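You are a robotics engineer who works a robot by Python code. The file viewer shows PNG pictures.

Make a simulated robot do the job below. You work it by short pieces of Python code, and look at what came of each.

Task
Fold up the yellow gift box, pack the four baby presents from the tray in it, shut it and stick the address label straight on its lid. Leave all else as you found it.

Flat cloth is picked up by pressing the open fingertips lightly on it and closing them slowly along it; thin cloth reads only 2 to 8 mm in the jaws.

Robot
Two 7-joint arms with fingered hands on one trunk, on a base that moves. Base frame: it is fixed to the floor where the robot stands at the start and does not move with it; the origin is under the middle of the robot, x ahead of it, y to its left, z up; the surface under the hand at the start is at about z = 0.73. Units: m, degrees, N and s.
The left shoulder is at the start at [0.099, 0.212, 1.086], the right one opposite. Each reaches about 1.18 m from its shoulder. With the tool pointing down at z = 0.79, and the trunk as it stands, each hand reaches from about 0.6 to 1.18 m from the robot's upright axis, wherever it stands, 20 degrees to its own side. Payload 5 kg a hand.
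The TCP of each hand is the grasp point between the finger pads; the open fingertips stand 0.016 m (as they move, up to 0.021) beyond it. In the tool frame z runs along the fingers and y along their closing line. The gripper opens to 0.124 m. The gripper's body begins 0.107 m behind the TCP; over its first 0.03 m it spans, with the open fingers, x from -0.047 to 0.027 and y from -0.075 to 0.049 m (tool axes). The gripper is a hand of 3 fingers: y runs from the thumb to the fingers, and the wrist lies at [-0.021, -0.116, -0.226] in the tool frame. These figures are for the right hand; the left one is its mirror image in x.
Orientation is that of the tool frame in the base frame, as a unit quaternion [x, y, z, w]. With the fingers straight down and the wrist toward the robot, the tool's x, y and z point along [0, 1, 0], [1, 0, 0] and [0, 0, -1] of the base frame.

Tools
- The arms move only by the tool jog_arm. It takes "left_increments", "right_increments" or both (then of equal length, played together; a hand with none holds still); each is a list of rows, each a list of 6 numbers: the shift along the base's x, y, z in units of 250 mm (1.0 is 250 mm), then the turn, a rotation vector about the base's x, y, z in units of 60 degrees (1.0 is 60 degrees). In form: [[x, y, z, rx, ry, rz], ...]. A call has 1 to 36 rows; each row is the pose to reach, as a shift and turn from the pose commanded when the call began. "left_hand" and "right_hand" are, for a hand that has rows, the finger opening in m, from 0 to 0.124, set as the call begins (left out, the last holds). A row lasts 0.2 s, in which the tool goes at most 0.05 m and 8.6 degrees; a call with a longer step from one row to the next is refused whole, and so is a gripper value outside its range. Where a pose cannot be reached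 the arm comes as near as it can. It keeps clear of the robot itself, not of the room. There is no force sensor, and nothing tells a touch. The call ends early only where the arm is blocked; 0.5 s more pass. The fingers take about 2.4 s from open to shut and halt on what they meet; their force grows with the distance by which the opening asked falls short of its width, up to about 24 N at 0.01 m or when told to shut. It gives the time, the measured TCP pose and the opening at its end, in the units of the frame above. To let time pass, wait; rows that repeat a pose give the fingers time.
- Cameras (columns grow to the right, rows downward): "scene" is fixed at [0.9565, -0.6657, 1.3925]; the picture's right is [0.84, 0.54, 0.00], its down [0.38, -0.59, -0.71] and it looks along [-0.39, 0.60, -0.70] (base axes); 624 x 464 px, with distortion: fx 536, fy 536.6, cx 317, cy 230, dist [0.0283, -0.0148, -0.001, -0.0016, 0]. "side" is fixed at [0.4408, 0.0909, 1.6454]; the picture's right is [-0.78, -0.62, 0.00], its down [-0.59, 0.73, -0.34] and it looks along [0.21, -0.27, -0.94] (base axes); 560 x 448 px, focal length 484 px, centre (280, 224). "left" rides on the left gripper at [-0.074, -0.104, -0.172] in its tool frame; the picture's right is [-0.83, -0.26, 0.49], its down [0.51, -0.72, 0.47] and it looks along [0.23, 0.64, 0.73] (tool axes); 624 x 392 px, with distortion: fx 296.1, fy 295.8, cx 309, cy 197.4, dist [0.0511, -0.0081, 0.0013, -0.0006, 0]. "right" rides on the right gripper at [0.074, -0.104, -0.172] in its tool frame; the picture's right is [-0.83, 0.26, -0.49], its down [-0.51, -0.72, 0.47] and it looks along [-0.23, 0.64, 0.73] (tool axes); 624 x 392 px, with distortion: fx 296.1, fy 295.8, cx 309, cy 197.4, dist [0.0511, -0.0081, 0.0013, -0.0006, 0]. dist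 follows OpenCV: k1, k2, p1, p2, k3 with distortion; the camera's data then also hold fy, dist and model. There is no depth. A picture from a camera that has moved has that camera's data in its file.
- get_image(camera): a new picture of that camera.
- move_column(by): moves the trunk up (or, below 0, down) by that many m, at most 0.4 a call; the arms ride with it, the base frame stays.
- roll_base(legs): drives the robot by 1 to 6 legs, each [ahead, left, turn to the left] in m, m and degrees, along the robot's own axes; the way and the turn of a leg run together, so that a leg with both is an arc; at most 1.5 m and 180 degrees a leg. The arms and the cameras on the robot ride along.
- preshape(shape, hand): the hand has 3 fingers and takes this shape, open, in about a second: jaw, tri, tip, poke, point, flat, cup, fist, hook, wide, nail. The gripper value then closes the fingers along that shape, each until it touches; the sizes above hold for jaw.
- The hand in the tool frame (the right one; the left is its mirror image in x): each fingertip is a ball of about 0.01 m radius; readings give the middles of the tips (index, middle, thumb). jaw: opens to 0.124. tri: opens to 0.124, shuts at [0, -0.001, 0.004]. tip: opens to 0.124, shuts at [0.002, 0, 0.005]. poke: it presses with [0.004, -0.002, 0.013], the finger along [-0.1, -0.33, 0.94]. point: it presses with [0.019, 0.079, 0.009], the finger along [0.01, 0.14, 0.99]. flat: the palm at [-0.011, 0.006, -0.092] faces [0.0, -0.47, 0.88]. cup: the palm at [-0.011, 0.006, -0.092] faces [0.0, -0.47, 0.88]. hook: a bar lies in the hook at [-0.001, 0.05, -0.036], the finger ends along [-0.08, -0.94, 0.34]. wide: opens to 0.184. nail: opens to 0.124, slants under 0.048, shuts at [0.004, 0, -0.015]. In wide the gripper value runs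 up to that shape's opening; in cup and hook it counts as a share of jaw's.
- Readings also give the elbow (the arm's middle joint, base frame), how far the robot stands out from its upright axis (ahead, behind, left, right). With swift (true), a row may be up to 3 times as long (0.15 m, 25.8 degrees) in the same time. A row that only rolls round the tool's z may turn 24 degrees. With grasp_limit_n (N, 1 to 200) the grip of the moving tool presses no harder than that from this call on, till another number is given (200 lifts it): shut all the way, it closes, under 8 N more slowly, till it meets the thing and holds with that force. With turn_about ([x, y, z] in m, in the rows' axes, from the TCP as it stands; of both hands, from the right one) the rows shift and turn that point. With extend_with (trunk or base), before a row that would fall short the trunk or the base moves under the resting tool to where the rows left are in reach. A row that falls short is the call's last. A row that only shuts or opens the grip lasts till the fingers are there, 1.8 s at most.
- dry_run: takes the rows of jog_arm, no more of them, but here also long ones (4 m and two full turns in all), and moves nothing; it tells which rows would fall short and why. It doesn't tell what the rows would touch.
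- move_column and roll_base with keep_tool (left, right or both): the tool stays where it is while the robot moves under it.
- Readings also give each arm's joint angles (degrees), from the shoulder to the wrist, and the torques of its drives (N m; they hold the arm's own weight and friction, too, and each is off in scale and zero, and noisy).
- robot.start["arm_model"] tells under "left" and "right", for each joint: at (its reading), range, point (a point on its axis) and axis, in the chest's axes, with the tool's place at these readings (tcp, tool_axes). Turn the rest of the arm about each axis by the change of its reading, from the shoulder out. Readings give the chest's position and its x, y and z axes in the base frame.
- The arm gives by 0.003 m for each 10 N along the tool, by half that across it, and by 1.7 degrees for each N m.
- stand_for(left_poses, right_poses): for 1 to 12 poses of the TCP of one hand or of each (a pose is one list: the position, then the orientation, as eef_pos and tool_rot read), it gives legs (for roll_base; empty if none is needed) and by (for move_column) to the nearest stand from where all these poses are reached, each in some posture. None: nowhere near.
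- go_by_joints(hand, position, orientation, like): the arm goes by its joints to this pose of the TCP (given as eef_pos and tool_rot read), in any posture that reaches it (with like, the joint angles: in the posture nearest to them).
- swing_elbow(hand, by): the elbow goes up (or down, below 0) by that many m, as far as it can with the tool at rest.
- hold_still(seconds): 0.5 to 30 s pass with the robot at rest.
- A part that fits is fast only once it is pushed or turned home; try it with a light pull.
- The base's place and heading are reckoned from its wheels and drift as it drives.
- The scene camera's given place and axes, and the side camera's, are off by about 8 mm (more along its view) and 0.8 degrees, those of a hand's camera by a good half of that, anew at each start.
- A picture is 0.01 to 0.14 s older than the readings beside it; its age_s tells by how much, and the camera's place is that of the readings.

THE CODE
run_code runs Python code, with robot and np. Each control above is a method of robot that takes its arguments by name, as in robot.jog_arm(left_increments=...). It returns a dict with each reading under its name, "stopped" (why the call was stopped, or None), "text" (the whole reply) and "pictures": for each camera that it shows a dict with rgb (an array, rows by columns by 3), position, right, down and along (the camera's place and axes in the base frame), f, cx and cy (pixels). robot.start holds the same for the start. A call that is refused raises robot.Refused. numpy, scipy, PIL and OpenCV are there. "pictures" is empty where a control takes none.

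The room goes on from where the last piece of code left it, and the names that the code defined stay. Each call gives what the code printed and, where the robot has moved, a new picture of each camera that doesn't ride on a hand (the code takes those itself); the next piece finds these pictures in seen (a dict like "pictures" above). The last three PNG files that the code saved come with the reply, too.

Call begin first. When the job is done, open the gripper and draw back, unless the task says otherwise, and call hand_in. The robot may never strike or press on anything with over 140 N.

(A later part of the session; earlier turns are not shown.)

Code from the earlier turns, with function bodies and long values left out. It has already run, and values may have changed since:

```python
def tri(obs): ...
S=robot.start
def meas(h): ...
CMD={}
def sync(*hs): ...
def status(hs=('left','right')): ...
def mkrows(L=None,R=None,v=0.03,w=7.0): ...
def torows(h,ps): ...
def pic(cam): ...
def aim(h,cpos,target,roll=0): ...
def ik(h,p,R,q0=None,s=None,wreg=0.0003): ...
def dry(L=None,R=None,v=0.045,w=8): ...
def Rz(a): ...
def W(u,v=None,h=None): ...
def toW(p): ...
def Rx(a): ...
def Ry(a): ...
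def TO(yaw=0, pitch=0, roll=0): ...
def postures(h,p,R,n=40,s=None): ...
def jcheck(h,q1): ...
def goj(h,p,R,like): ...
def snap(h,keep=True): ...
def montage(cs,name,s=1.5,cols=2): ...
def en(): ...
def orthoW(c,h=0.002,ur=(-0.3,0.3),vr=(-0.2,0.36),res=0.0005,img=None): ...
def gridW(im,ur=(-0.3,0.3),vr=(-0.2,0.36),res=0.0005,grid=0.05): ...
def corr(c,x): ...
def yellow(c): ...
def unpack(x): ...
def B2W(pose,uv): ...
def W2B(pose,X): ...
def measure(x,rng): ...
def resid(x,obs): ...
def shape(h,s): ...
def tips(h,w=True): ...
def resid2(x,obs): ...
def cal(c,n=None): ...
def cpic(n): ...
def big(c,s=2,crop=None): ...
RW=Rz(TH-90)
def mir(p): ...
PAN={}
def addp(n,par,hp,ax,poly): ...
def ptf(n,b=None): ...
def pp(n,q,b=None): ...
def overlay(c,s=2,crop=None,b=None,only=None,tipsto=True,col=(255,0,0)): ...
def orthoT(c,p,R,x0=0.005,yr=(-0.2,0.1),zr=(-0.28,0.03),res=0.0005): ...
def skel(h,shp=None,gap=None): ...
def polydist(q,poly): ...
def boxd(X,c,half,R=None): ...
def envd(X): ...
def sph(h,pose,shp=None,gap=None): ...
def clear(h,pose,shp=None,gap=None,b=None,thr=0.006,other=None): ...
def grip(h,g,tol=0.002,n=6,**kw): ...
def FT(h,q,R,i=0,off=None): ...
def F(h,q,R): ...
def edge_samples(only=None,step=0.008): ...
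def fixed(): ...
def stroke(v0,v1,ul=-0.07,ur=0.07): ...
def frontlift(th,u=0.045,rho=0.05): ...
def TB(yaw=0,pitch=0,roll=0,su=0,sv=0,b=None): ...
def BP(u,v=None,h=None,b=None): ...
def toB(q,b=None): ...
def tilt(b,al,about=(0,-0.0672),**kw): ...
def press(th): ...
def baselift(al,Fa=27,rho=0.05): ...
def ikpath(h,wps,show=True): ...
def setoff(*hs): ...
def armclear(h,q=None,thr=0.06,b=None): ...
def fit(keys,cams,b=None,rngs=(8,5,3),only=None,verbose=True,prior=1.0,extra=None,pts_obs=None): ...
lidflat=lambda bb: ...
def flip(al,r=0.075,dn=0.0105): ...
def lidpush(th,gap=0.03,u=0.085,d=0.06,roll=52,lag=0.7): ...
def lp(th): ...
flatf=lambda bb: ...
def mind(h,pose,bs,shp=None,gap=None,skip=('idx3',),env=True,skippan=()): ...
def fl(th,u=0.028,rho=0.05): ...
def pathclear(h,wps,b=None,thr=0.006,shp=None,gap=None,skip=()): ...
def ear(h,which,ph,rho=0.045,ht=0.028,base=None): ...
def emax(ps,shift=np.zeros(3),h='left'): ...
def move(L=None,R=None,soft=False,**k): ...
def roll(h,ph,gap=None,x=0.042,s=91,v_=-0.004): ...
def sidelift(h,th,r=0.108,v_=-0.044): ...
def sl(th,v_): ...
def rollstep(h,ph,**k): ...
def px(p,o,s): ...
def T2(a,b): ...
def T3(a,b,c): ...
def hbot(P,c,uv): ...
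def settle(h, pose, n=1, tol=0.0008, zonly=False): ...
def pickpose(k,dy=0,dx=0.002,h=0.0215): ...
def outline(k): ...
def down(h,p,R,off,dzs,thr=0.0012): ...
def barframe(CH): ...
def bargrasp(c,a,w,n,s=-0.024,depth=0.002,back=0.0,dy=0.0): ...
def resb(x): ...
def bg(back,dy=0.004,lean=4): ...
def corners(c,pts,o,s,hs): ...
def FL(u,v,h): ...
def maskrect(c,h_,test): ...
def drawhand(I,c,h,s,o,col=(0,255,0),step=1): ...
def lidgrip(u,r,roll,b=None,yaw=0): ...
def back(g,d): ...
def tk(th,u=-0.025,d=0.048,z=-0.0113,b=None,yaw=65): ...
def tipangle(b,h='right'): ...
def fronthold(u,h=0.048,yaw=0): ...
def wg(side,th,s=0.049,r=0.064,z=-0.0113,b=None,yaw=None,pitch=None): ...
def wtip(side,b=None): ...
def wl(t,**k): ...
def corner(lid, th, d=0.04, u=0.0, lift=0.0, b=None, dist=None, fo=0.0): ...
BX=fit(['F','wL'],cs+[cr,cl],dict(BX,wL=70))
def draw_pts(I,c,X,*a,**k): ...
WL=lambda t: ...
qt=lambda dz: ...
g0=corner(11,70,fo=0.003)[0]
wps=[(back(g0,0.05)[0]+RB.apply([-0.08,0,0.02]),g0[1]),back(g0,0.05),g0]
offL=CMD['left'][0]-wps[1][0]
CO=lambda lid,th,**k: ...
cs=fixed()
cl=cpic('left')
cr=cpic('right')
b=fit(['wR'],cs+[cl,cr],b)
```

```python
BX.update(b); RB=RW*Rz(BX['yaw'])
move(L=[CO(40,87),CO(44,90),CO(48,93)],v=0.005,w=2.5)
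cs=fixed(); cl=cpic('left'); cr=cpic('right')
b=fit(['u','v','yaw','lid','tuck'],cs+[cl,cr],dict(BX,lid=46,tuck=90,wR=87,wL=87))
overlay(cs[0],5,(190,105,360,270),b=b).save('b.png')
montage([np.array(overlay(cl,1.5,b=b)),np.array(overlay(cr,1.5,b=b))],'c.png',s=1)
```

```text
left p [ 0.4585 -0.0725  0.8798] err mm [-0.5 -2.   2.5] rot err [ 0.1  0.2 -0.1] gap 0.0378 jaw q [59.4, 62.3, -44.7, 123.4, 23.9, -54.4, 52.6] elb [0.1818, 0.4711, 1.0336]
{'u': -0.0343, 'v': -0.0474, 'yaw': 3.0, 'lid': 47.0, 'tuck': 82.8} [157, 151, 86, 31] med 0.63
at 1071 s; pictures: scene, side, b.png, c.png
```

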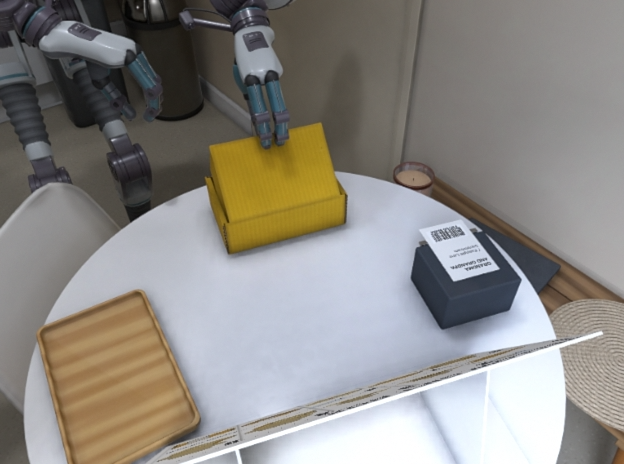

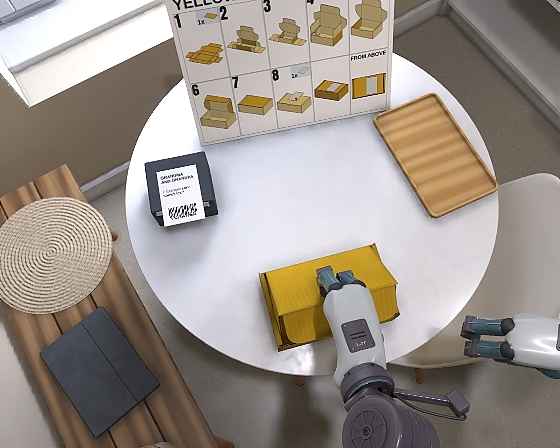

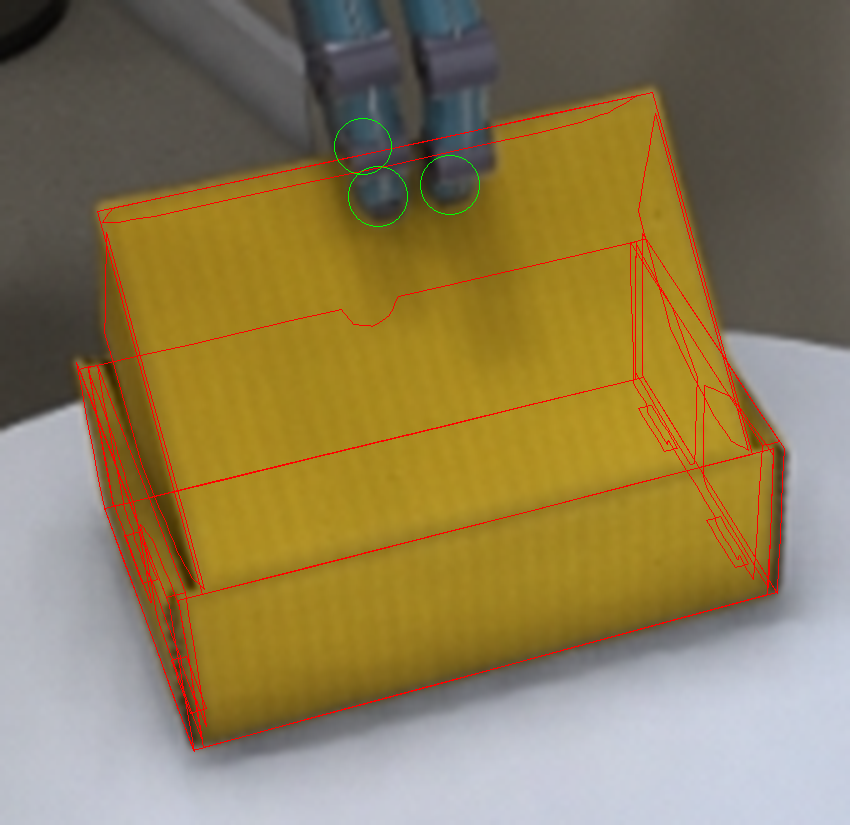

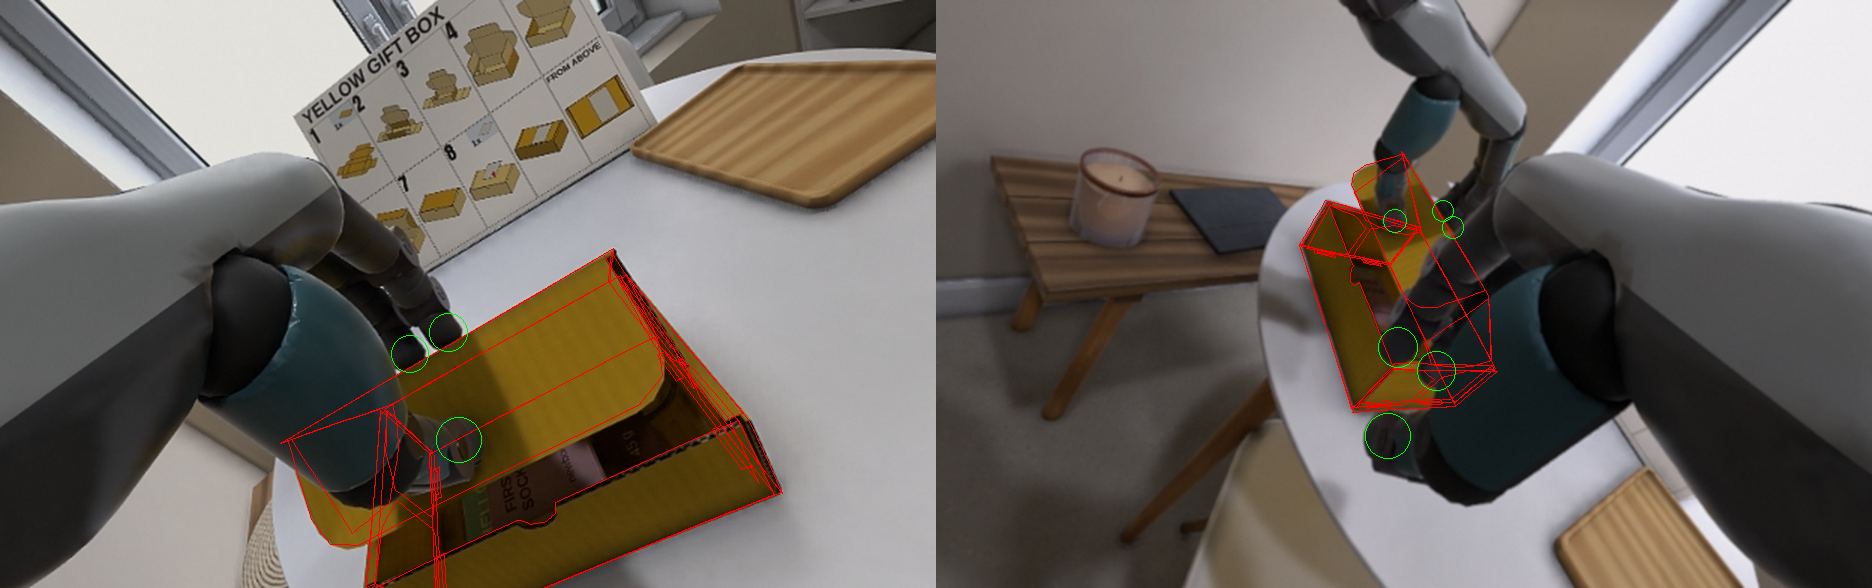

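```python
def lidfromtips(b):
    T=toB(tips('left'),b); hp=toB(pp('lid',np.array([[0,0.1365,0]]),b)[0],b)
    out=[]
    for t in T[:2]:
        d=t[1:]-hp[1:]; r=np.linalg.norm(d); out.append(np.degrees(np.arctan2(-d[0],d[1])+np.arcsin(0.0105/r)))
    return np.round(out,1)
def tuckfromthumb(b):
    R_,t_=ptf('lid',b);q=(tips('left')[2]-t_)@R_; y=q[1]-0.2665;z=q[2];rr=np.hypot(y,z)
    return round(np.degrees(np.arctan2(z,y)+np.arcsin(0.012/rr)),1),round(np.sqrt(rr**2-0.012**2),4)
bf=fit(['u','v','yaw','lid','B'],cs,dict(b,tuck=86),only=[n for n in PAN if n!='tuck'])
print(lidfromtips(bf),tuckfromthumb(bf))
bf=fit(['tuck'],cs+[cl,cr],bf,rngs=(12,8,4))
print(toB(pp('tuck',np.array([[0,0.328,0]]),bf)[0],bf))
overlay(cl,3,(180,130,540,392),b=bf,only=['tuck','F','lid']).save('a.png')
overlay(cs[1],5,(240,220,420,370),b=bf,only=['tuck','F','lid']).save('b.png')
```

```text
{'u': -0.0352, 'v': -0.0477, 'yaw': 2.6, 'lid': 43.8, 'B': 91.3} [151, 148] med 0.2
[47.5 47.2] (np.float64(93.7), np.float64(0.0434))
{'tuck': 84.7} [156, 153, 62, 75] med 0.56
[ 0.     -0.0736  0.1232]
at 1071 s; pictures: a.png, b.png
```

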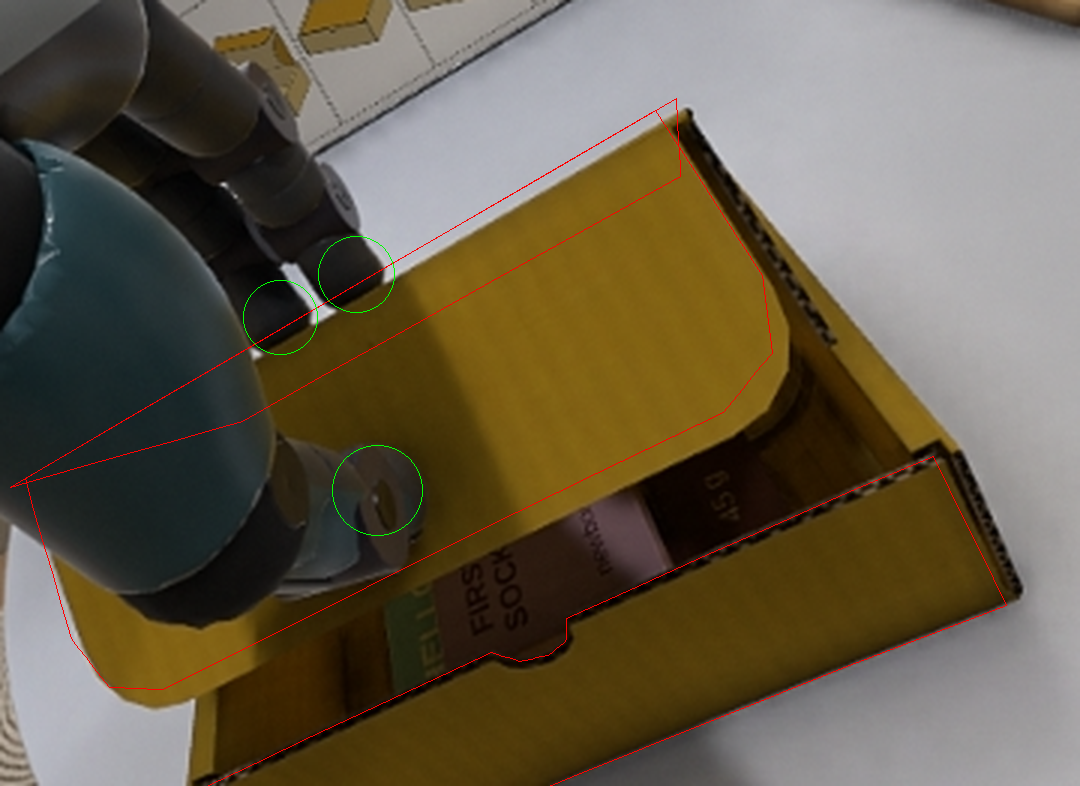

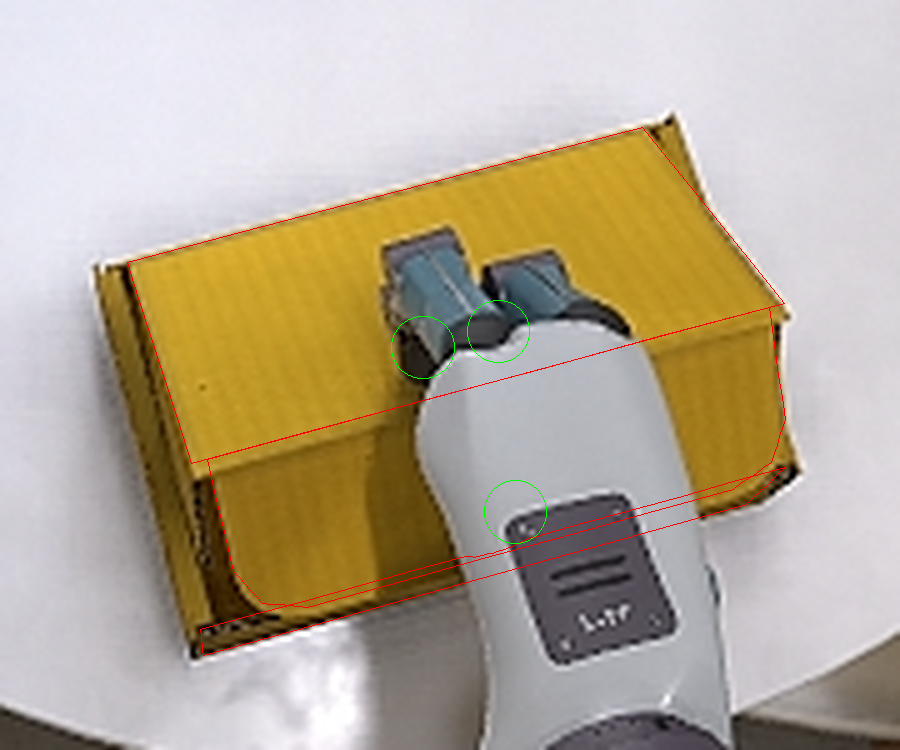

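```python
b=dict(bf,B=90.5,lid=46.7,tuck=87); BX.update(b); RB=RW*Rz(BX['yaw'])
move(L=[CO(50,97),CO(53,102),CO(55,106)],v=0.004,w=2)
def look(b0,keys=['u','v','yaw']):
    global cs,cl,cr
    cs=fixed(); cl=cpic('left'); cr=cpic('right')
    b=dict(b0); b['lid']=float(lidfromtips(b).mean())+90-b['B']
    b=fit(keys,cs,b,only=[n for n in PAN if n not in('tuck','lid','wL','wR')])
    b['lid']=float(lidfromtips(b).mean())+90-b['B']; b['tuck']=float(tuckfromthumb(b)[0])
    print('lid',lidfromtips(b),'tuck',tuckfromthumb(b),'tip',toB(pp('tuck',np.array([[0,0.328,0]]),b)[0],b).round(4))
    overlay(cl,3,(180,130,540,392),b=b,only=['tuck','F','lid']).save('a.png')
    overlay(cs[1],5,(240,220,420,370),b=b,only=['tuck','F','lid','B']).save('b.png')
    overlay(cr,7,(225,100,365,290),b=b,only=['tuck','F','lid']).save('c.png')
    return b
b=look(BX)
```

```text
left p [ 0.4517 -0.0679  0.8617] err mm [-1.8 -1.7  2.7] rot err [-0.2  0.2 -0.3] gap 0.0381 jaw q [42.3, 61.6, -37.2, 124.5, -7.2, -41.1, 69.4] elb [0.1276, 0.4989, 0.9995]
{'u': -0.0349, 'v': -0.0477, 'yaw': 2.5} [107, 111] med 0.34
lid [55.2 55.6] tuck (np.float64(100.1), np.float64(0.042)) tip [-0.     -0.0659  0.0887]
at 1073 s; pictures: scene, side, a.png, b.png, c.png
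```

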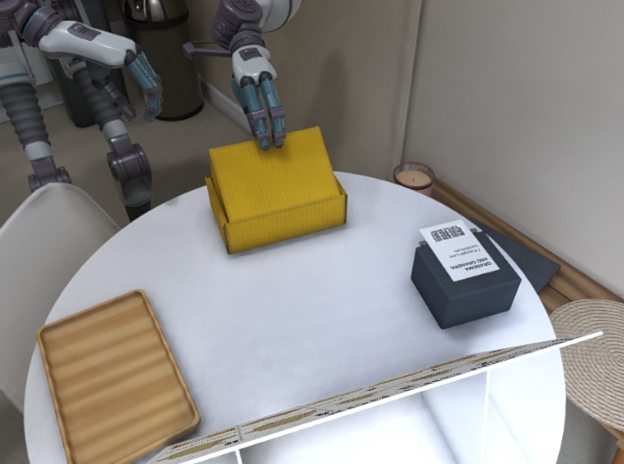

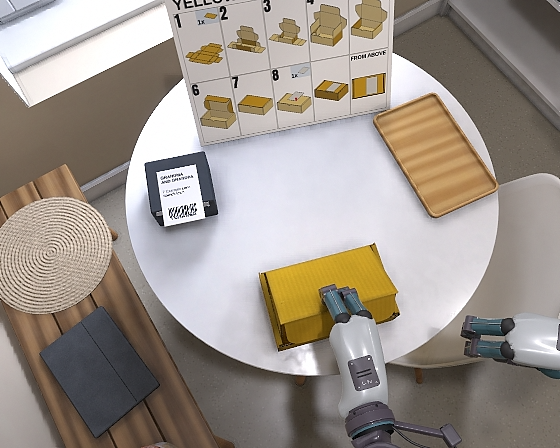

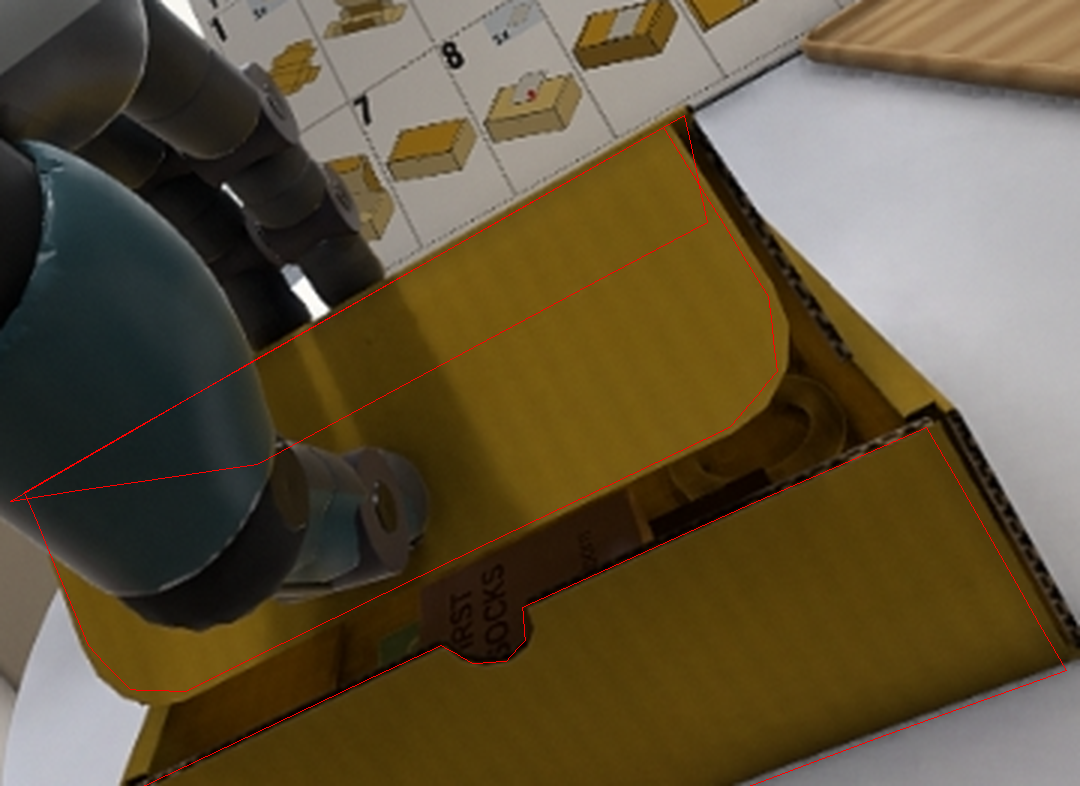

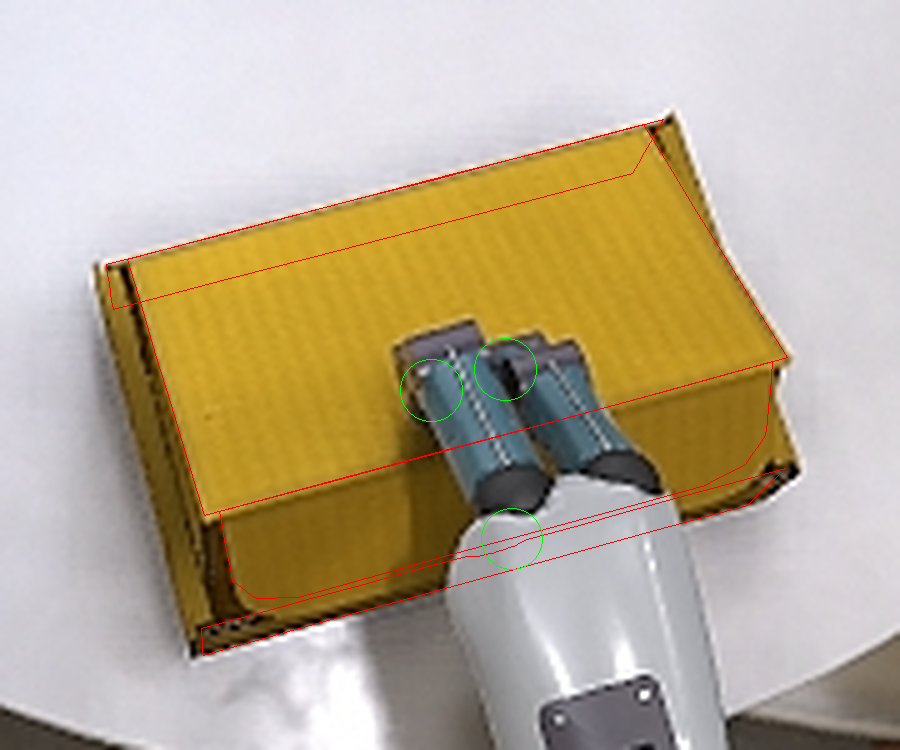

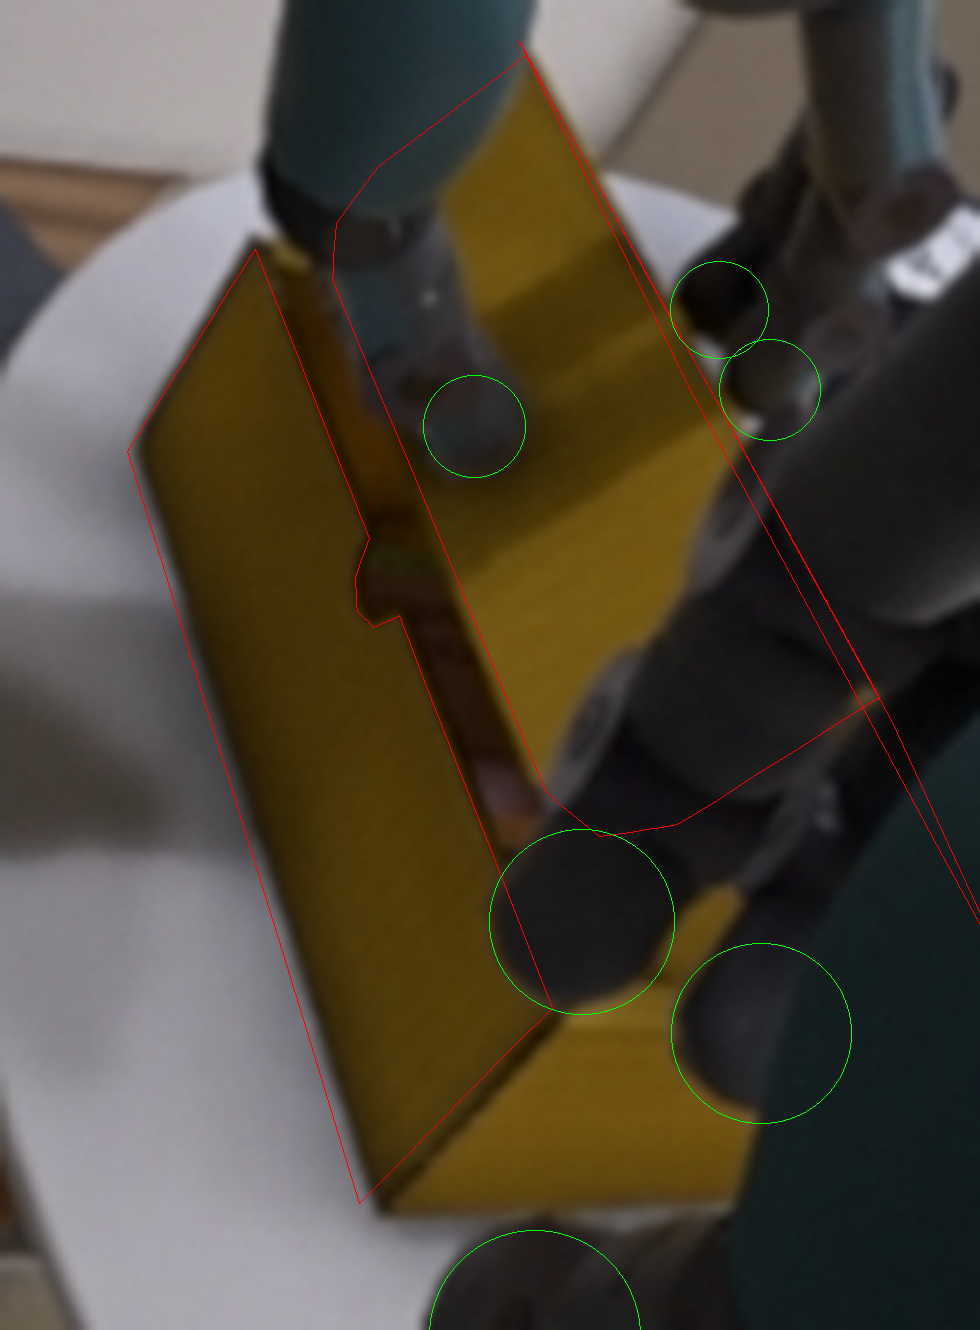

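```python
BX.update(b); RB=RW*Rz(BX['yaw'])
for x in [(56,112),(57,119),(62,119),(66,119)]:
    p,bb,r,pit=corner(*x); print(x,r,pit,clear('left',p,b=bb,thr=0.006))
move(L=[CO(56,112),CO(57,119)],v=0.003,w=1.5)
b=look(BX)
```

```text
(56, 112) 0.103 34.1 {'lid': ('idx3', 1.3), 'tuck': ('thb3', -0.1)}
(57, 119) 0.096 33.3 {'lid': ('idx3', 1.3), 'tuck': ('thb3', -0.2)}
(62, 119) 0.096 38.3 {'lid': ('idx3', 1.3), 'tuck': ('thb3', -0.2)}
(66, 119) 0.096 42.3 {'F': ('thb3', 5.9), 'lid': ('idx3', 1.3), 'tuck': ('thb3', -0.2)}
left p [ 0.4608 -0.0728  0.8526] err mm [-0.  -1.4  2.3] rot err [ 0.  -0.3 -0.2] gap 0.0381 jaw q [45.4, 61.2, -39.8, 122.9, -3.8, -41.9, 67.1] elb [0.1412, 0.49, 0.9979]
{'u': -0.0364, 'v': -0.0352, 'yaw': 2.2} [111, 123] med 0.29
lid [60.1 60.5] tuck (np.float64(99.7), np.float64(0.0384)) tip [ 0.     -0.0674  0.0774]
at 1075 s; pictures: scene, side, a.png, b.png, c.png
```

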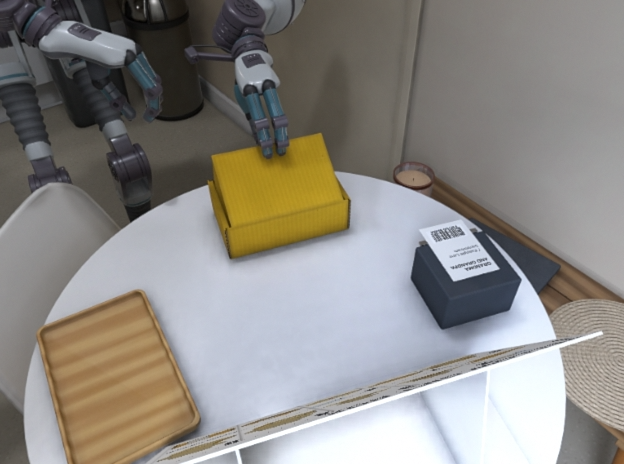

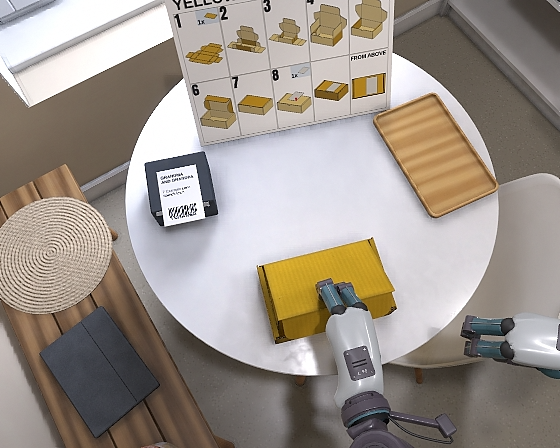

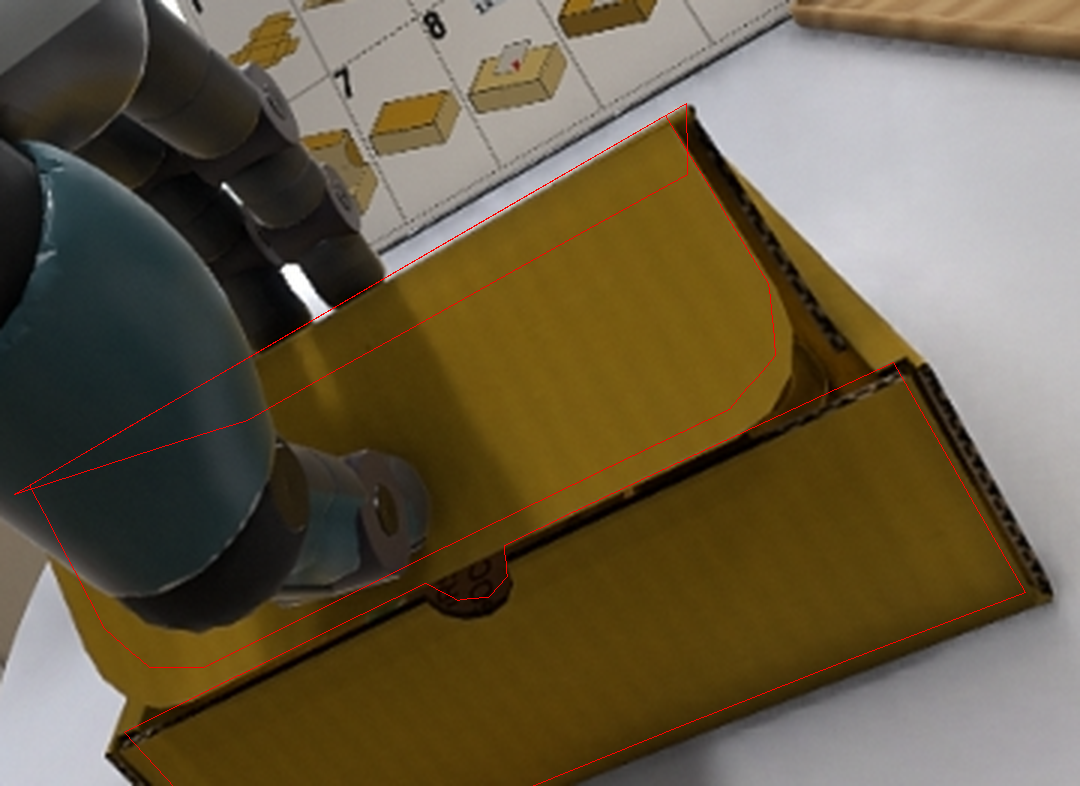

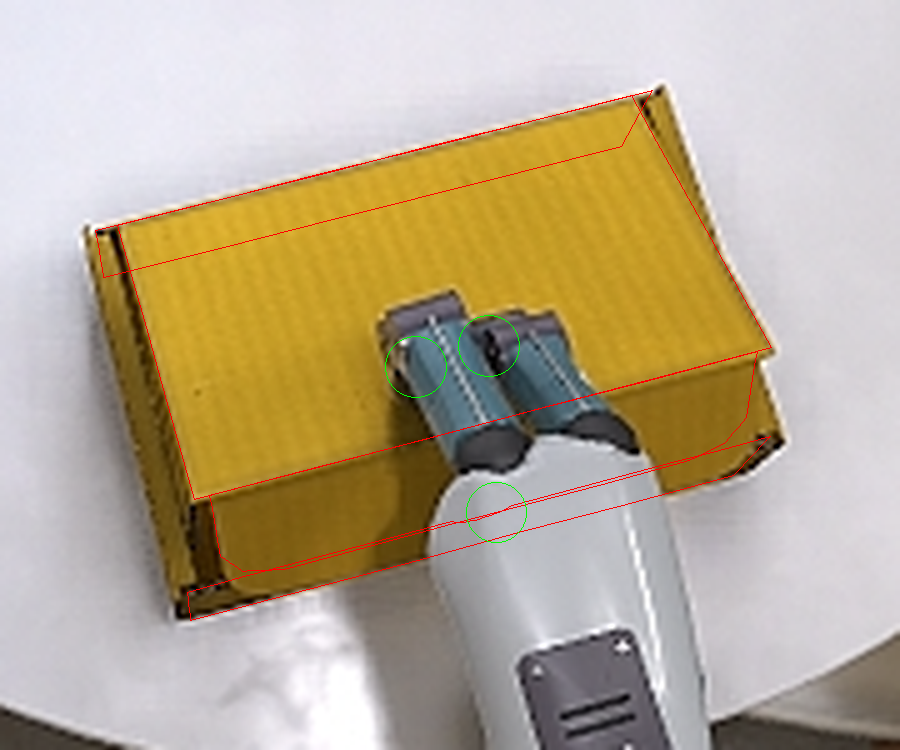

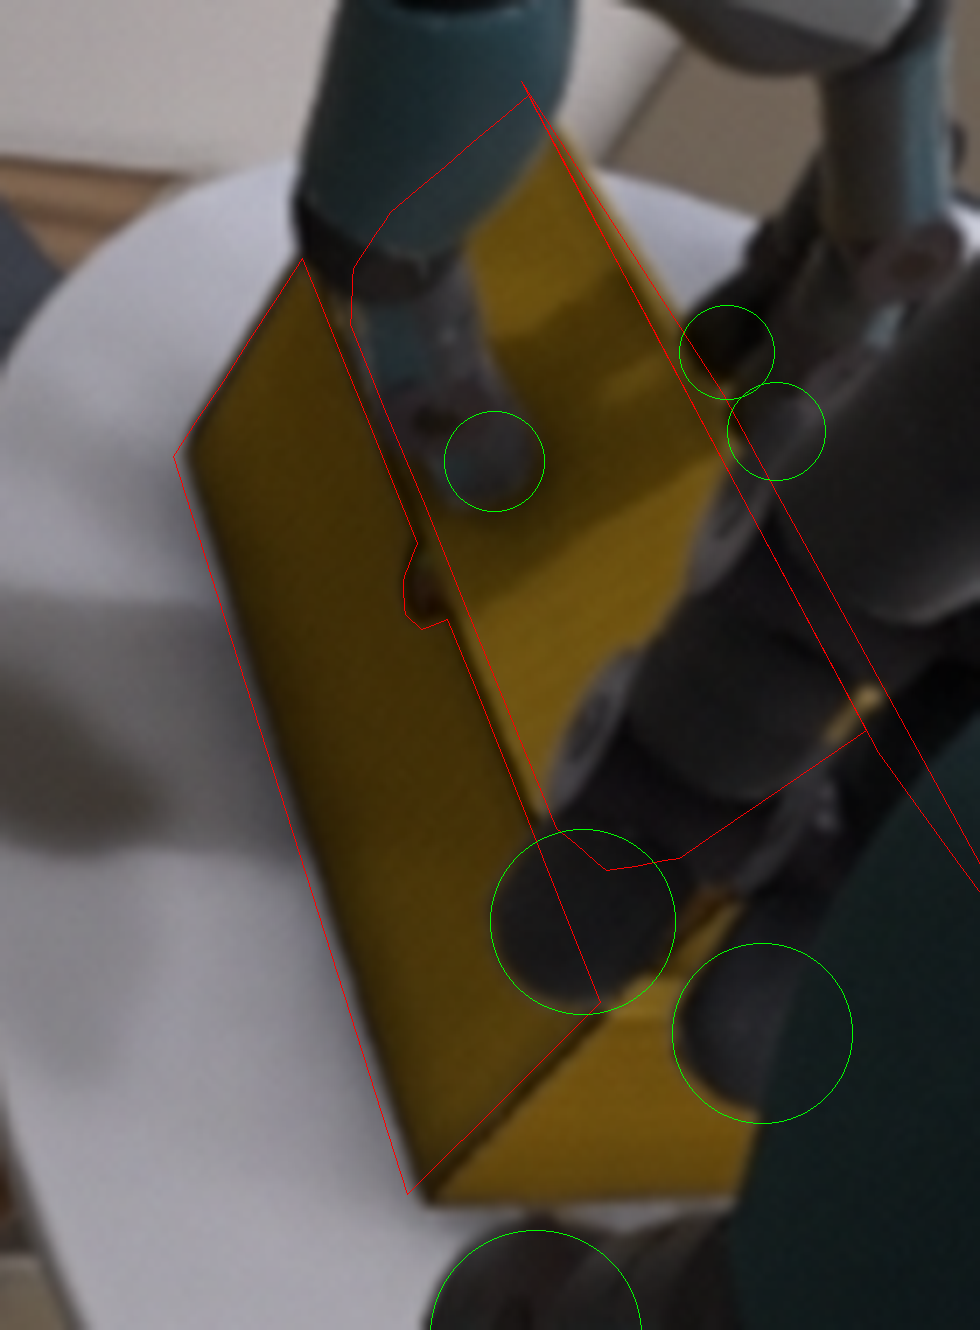

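```python
BX.update(b); RB=RW*Rz(BX['yaw'])
grip('right',0.08)
ft=np.array(S['right_fingertips']); print(ft)
def bstop(gapv,h=0.05,yaw=85,roll=15,pitch=0,u=0.0,b=None):
    b=b or BX
    R=TB(yaw,pitch,roll,b=b); mid=(ft[0]+ft[2])/2
    return (W(BP(u,0.0672+0.0015+0.0095+gapv,h,b))-R.apply(mid),R)
for yaw in (84,85,86):
    p=bstop(0,yaw=yaw); print(yaw,toB(toW(p[0]+p[1].apply(ft))).round(4).tolist())
p=bstop(0.0); print(clear('right',p,thr=0.01,other=(meas('left'),)))
wpsR=[(W(BP(0.26,-0.02,0.17)),TB(80,12,0)),(W(BP(0.14,0.13,0.15)),TB(85,0,15)),bstop(0.03,h=0.10),bstop(0.012)]
print(pathclear('right',wpsR,thr=0.015))
ikpath('right',wpsR)
```

```text
right gap 0.0807 [[0.009, 0.048, 0.0056], [-0.016, 0.0501, 0.0053], [-0.0004, -0.0511, 0.0047]]
[[ 0.009   0.048   0.0056]
 [-0.016   0.0501  0.0053]
 [-0.0004 -0.0511  0.0047]]
84 [[-0.0498, 0.0787, 0.0508], [-0.0493, 0.1031, 0.0446], [0.0498, 0.0777, 0.0492]]
85 [[-0.0498, 0.0779, 0.0508], [-0.0497, 0.1022, 0.0446], [0.0498, 0.0785, 0.0492]]
86 [[-0.0498, 0.077, 0.0508], [-0.0502, 0.1013, 0.0446], [0.0498, 0.0794, 0.0492]]
{'B': ('thb3', -0.3), 'lid': ('thb3', 1.6)}
{'B': ('thb3', 11.7, 0.98), 'lid': ('thb3', 13.4, 0.98)}
   [103.  46. -87. 107.  89. -37. -15.] 0.0 0.0 [ 0.8  -0.21  0.41] {}
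   [105.  12. -81.  49. 112. -67. -42.] 0.0 0.0 [ 0.52 -0.14  0.4 ] {}
   [104. -11. -80.  19. 113. -67. -52.] 0.0 0.0 [ 0.34 -0.2   0.39] {}
   [100.  -9. -81.  23. 112. -63. -51.] 0.0 0.0 [ 0.36 -0.2   0.36] {}
at 1077 s; pictures: scene, side
```

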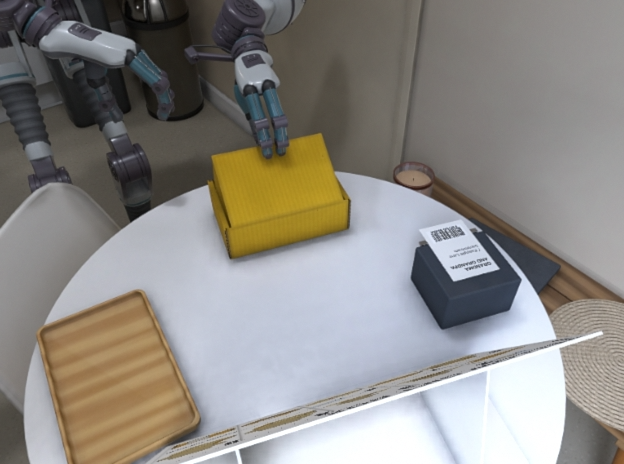

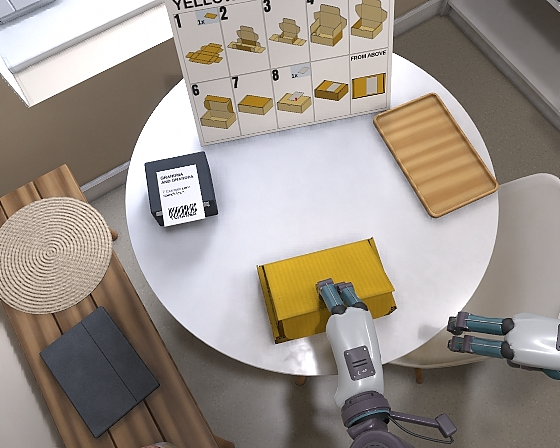

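```python
move(R=wpsR[:3],v=0.025,w=5)
move(R=wpsR[3:],v=0.012)
settle('right',wpsR[3]); offR=CMD['right'][0]-wpsR[3][0]; print(offR)
print(toB(tips('right')).round(4))
p=bstop(0.002); move(R=[(p[0]+offR,p[1])],v=0.003)
print(toB(tips('right')).round(4)); status(['left'])
b=look(BX)
```

```text
right p [ 0.5903 -0.1666  0.8331] err mm [-1.9  1.1 -0.8] rot err [0.2 0.2 0.3] gap 0.0808 jaw q [106.2, -11.1, -91.7, 18.1, 124.9, -66.0, -53.0] elb [0.1409, -0.2998, 1.1315]
right p [ 0.5767 -0.1578  0.7858] err mm [-0.9 -0.6  1.9] rot err [-0.1  0.2  0.4] gap 0.0808 jaw q [102.8, -9.0, -91.3, 23.1, 122.2, -61.9, -52.1] elb [0.1327, -0.3138, 1.1043]
right at [-0.0423  0.0609  0.0539] target [-0.0411  0.0605  0.0539]
[ 0.0009  0.0006 -0.0019]
[[-0.0509  0.09    0.0507]
 [-0.051   0.1143  0.0444]
 [ 0.0486  0.0913  0.0495]]
right p [ 0.5708 -0.1511  0.7826] err mm [ 0.4 -0.4  0.7] rot err [-0.1  0.1  0.3] gap 0.0807 jaw q [103.6, -6.5, -94.9, 29.2, 124.3, -58.9, -49.3] elb [0.1307, -0.3333, 1.1056]
[[-0.0528  0.0819  0.0498]
 [-0.0508  0.1048  0.0432]
 [ 0.049   0.0831  0.0481]]
left p [ 0.4595 -0.0737  0.8533] err mm [-1.3 -2.3  3. ] rot err [ 0.1 -0.1 -0.1] gap 0.038 jaw q [45.8, 61.3, -39.8, 123.1, -3.4, -42.1, 66.9] elb [0.144, 0.4881, 0.9987]
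{'u': -0.0361, 'v': -0.0337, 'yaw': 3.4} [88, 120] med 0.5
lid [60.4 60.7] tuck (np.float64(95.5), np.float64(0.0404)) tip [ 0.     -0.0716  0.0785]
at 1084 s; pictures: scene, side, a.png, b.png, c.png
```

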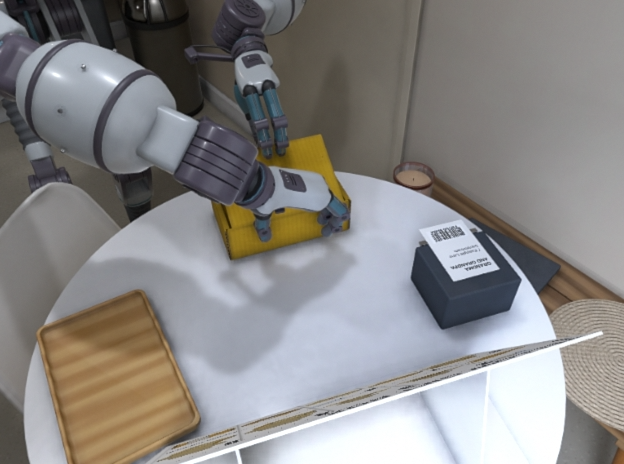

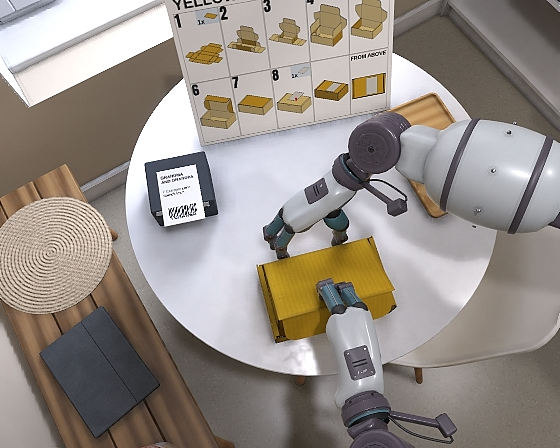

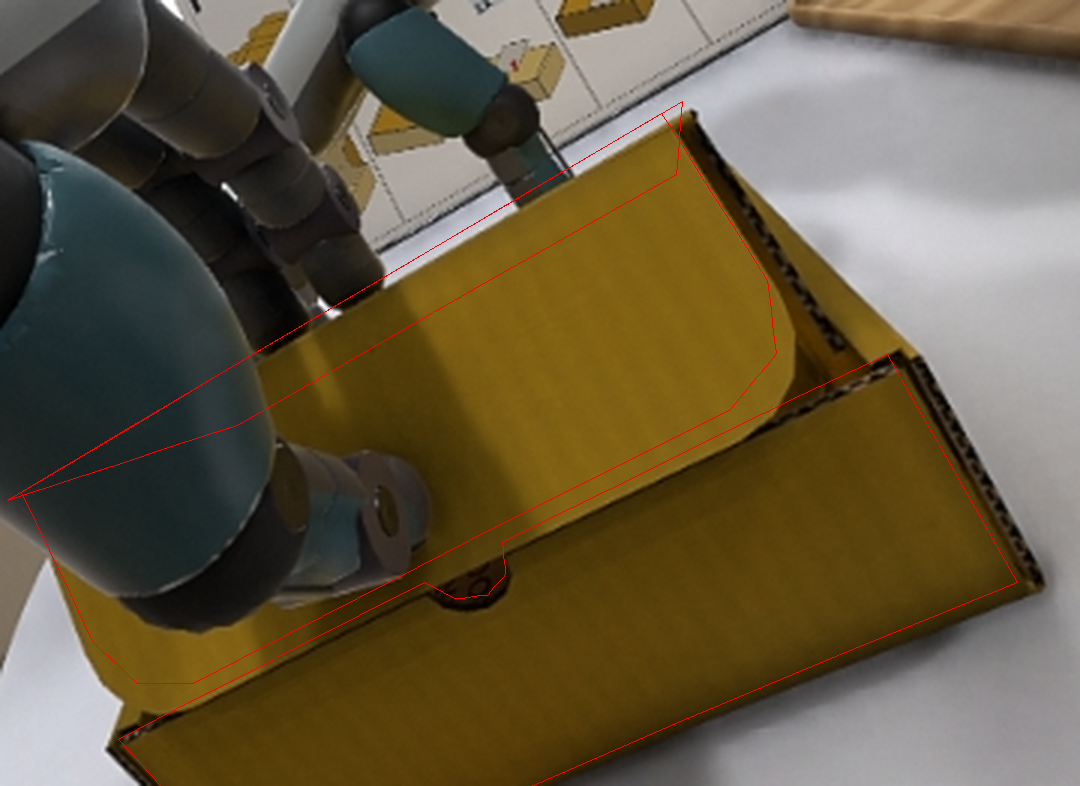

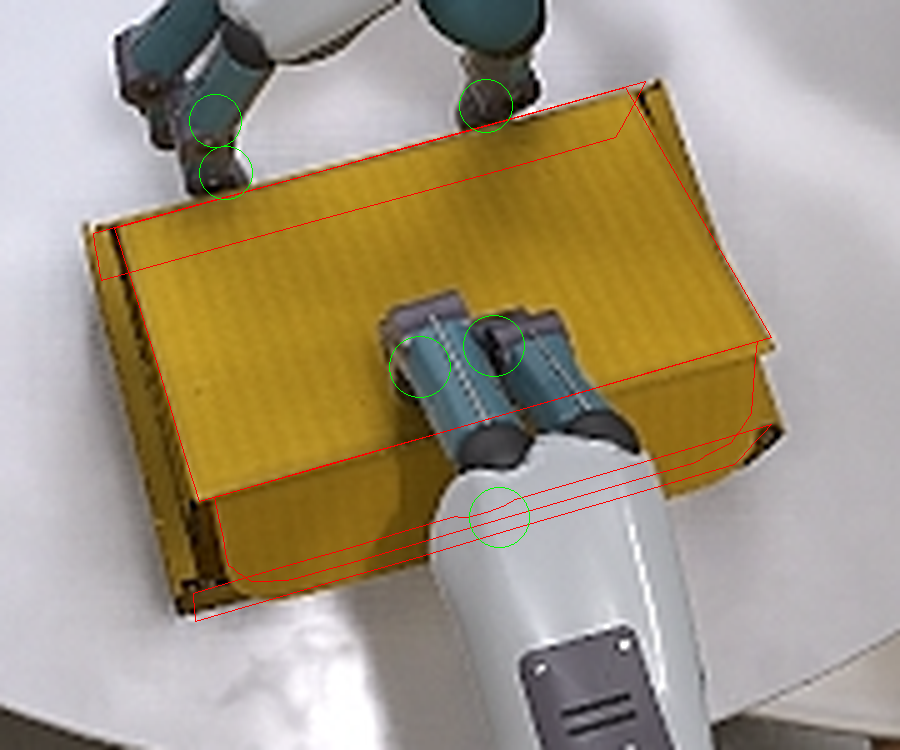

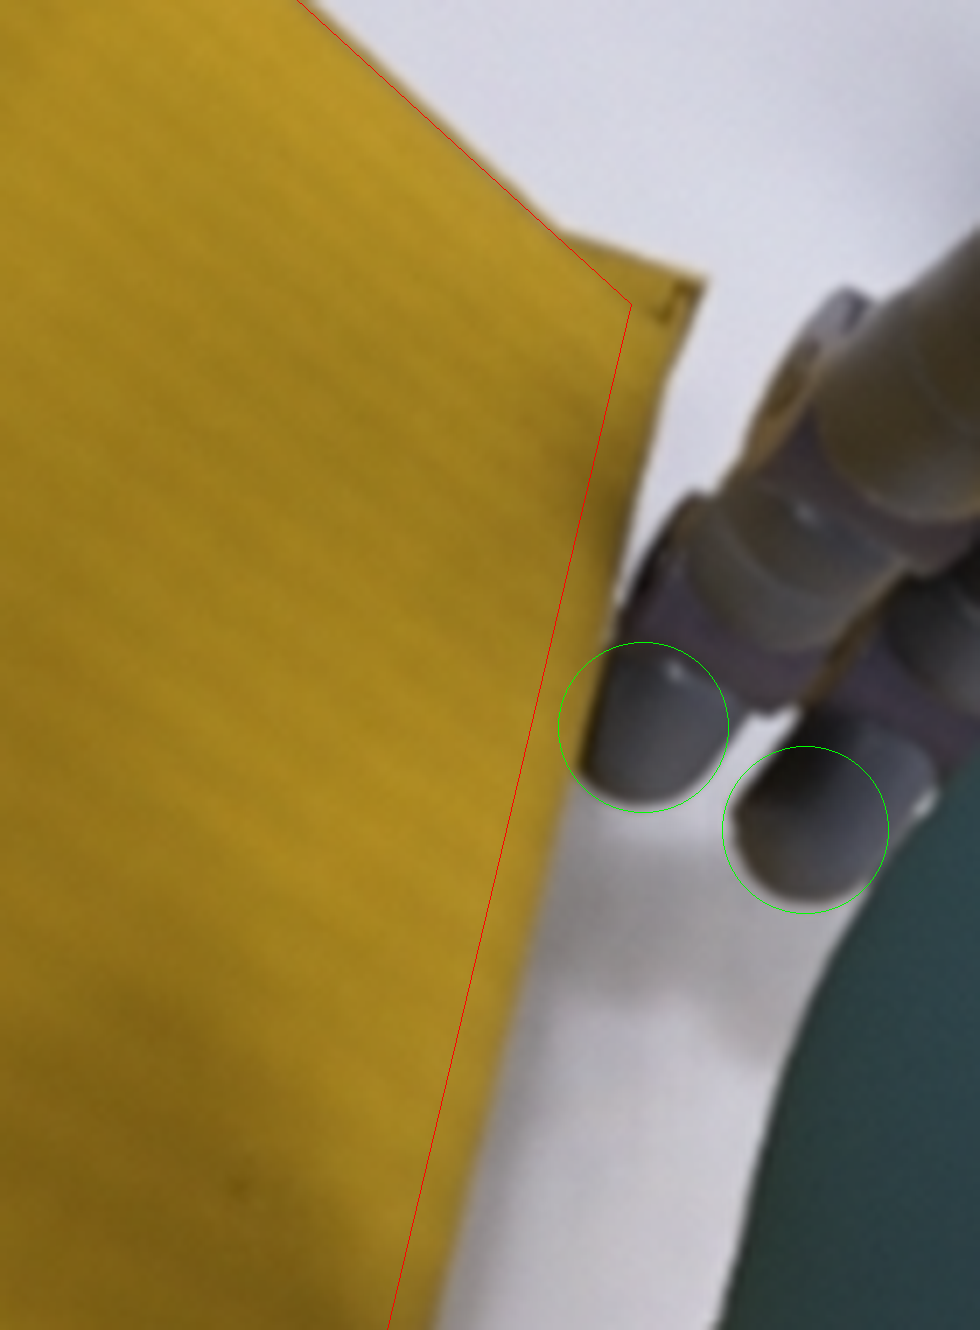

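```python
b.update(yaw=2.8,u=-0.0366,v=-0.033); BX.update(b); RB=RW*Rz(BX['yaw'])
print(toB(toW(CMD['left'][0])).round(4), [toB(toW(CO(*x)[0])).round(4) for x in [(56,103),(55,110),(55,119)]])
move(L=[CO(55,103)],v=0.003,w=1.5)
move(L=[CO(55,110),CO(55,119)],v=0.002,w=1.5)
print(toB(tips('right')).round(4))
def look(b0,keys=['u','v','yaw']):
    global cs,cl,cr
    cs=fixed(); cl=cpic('left'); cr=cpic('right')
    b=dict(b0); b['lid']=float(lidfromtips(b).mean())+90-b['B']
    if keys: b=fit(keys,cs,b,only=[n for n in PAN if n not in('tuck','lid','wL','wR')])
    b['lid']=float(lidfromtips(b).mean())+90-b['B']; b['tuck']=float(tuckfromthumb(b)[0])
    print('lid',lidfromtips(b),'tuck',tuckfromthumb(b),'tip',toB(pp('tuck',np.array([[0,0.328,0]]),b)[0],b).round(4))
    overlay(cl,3,(180,130,540,392),b=b,only=['tuck','F','lid']).save('a.png')
    overlay(cs[1],5,(240,210,420,370),b=b,only=['tuck','F','lid','B']).save('b.png')
    return b
b=look(BX)
```

```text
[-0.0026 -0.0514  0.1203] [array([-0.0029, -0.0453,  0.1289]), array([-0.0029, -0.0402,  0.1278]), array([-0.0029, -0.0337,  0.1239])]
left p [ 0.4663 -0.0783  0.8619] err mm [-0.5 -3.1  1.1] rot err [ 0.1 -0.  -0.3] gap 0.0406 jaw q [50.3, 61.6, -41.7, 123.0, 3.8, -44.7, 62.9] elb [0.1555, 0.4814, 1.0049]
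left p [ 0.4757 -0.0852  0.8538] err mm [-1.6 -2.5  1.9] rot err [ 0.1  0.  -0.2] gap 0.0392 jaw q [57.4, 60.3, -46.1, 119.9, 15.4, -48.9, 56.2] elb [0.1775, 0.462, 1.0156]
[[-0.0508  0.0788  0.0507]
 [-0.0496  0.1025  0.0436]
 [ 0.0494  0.0778  0.0493]]
{'u': -0.0364, 'v': -0.0342, 'yaw': 2.2} [75, 110] med 0.29
lid [54.9 54.6] tuck (np.float64(118.1), np.float64(0.0395)) tip [ 0.     -0.0472  0.0848]
at 1088 s; pictures: scene, side, a.png, b.png
```

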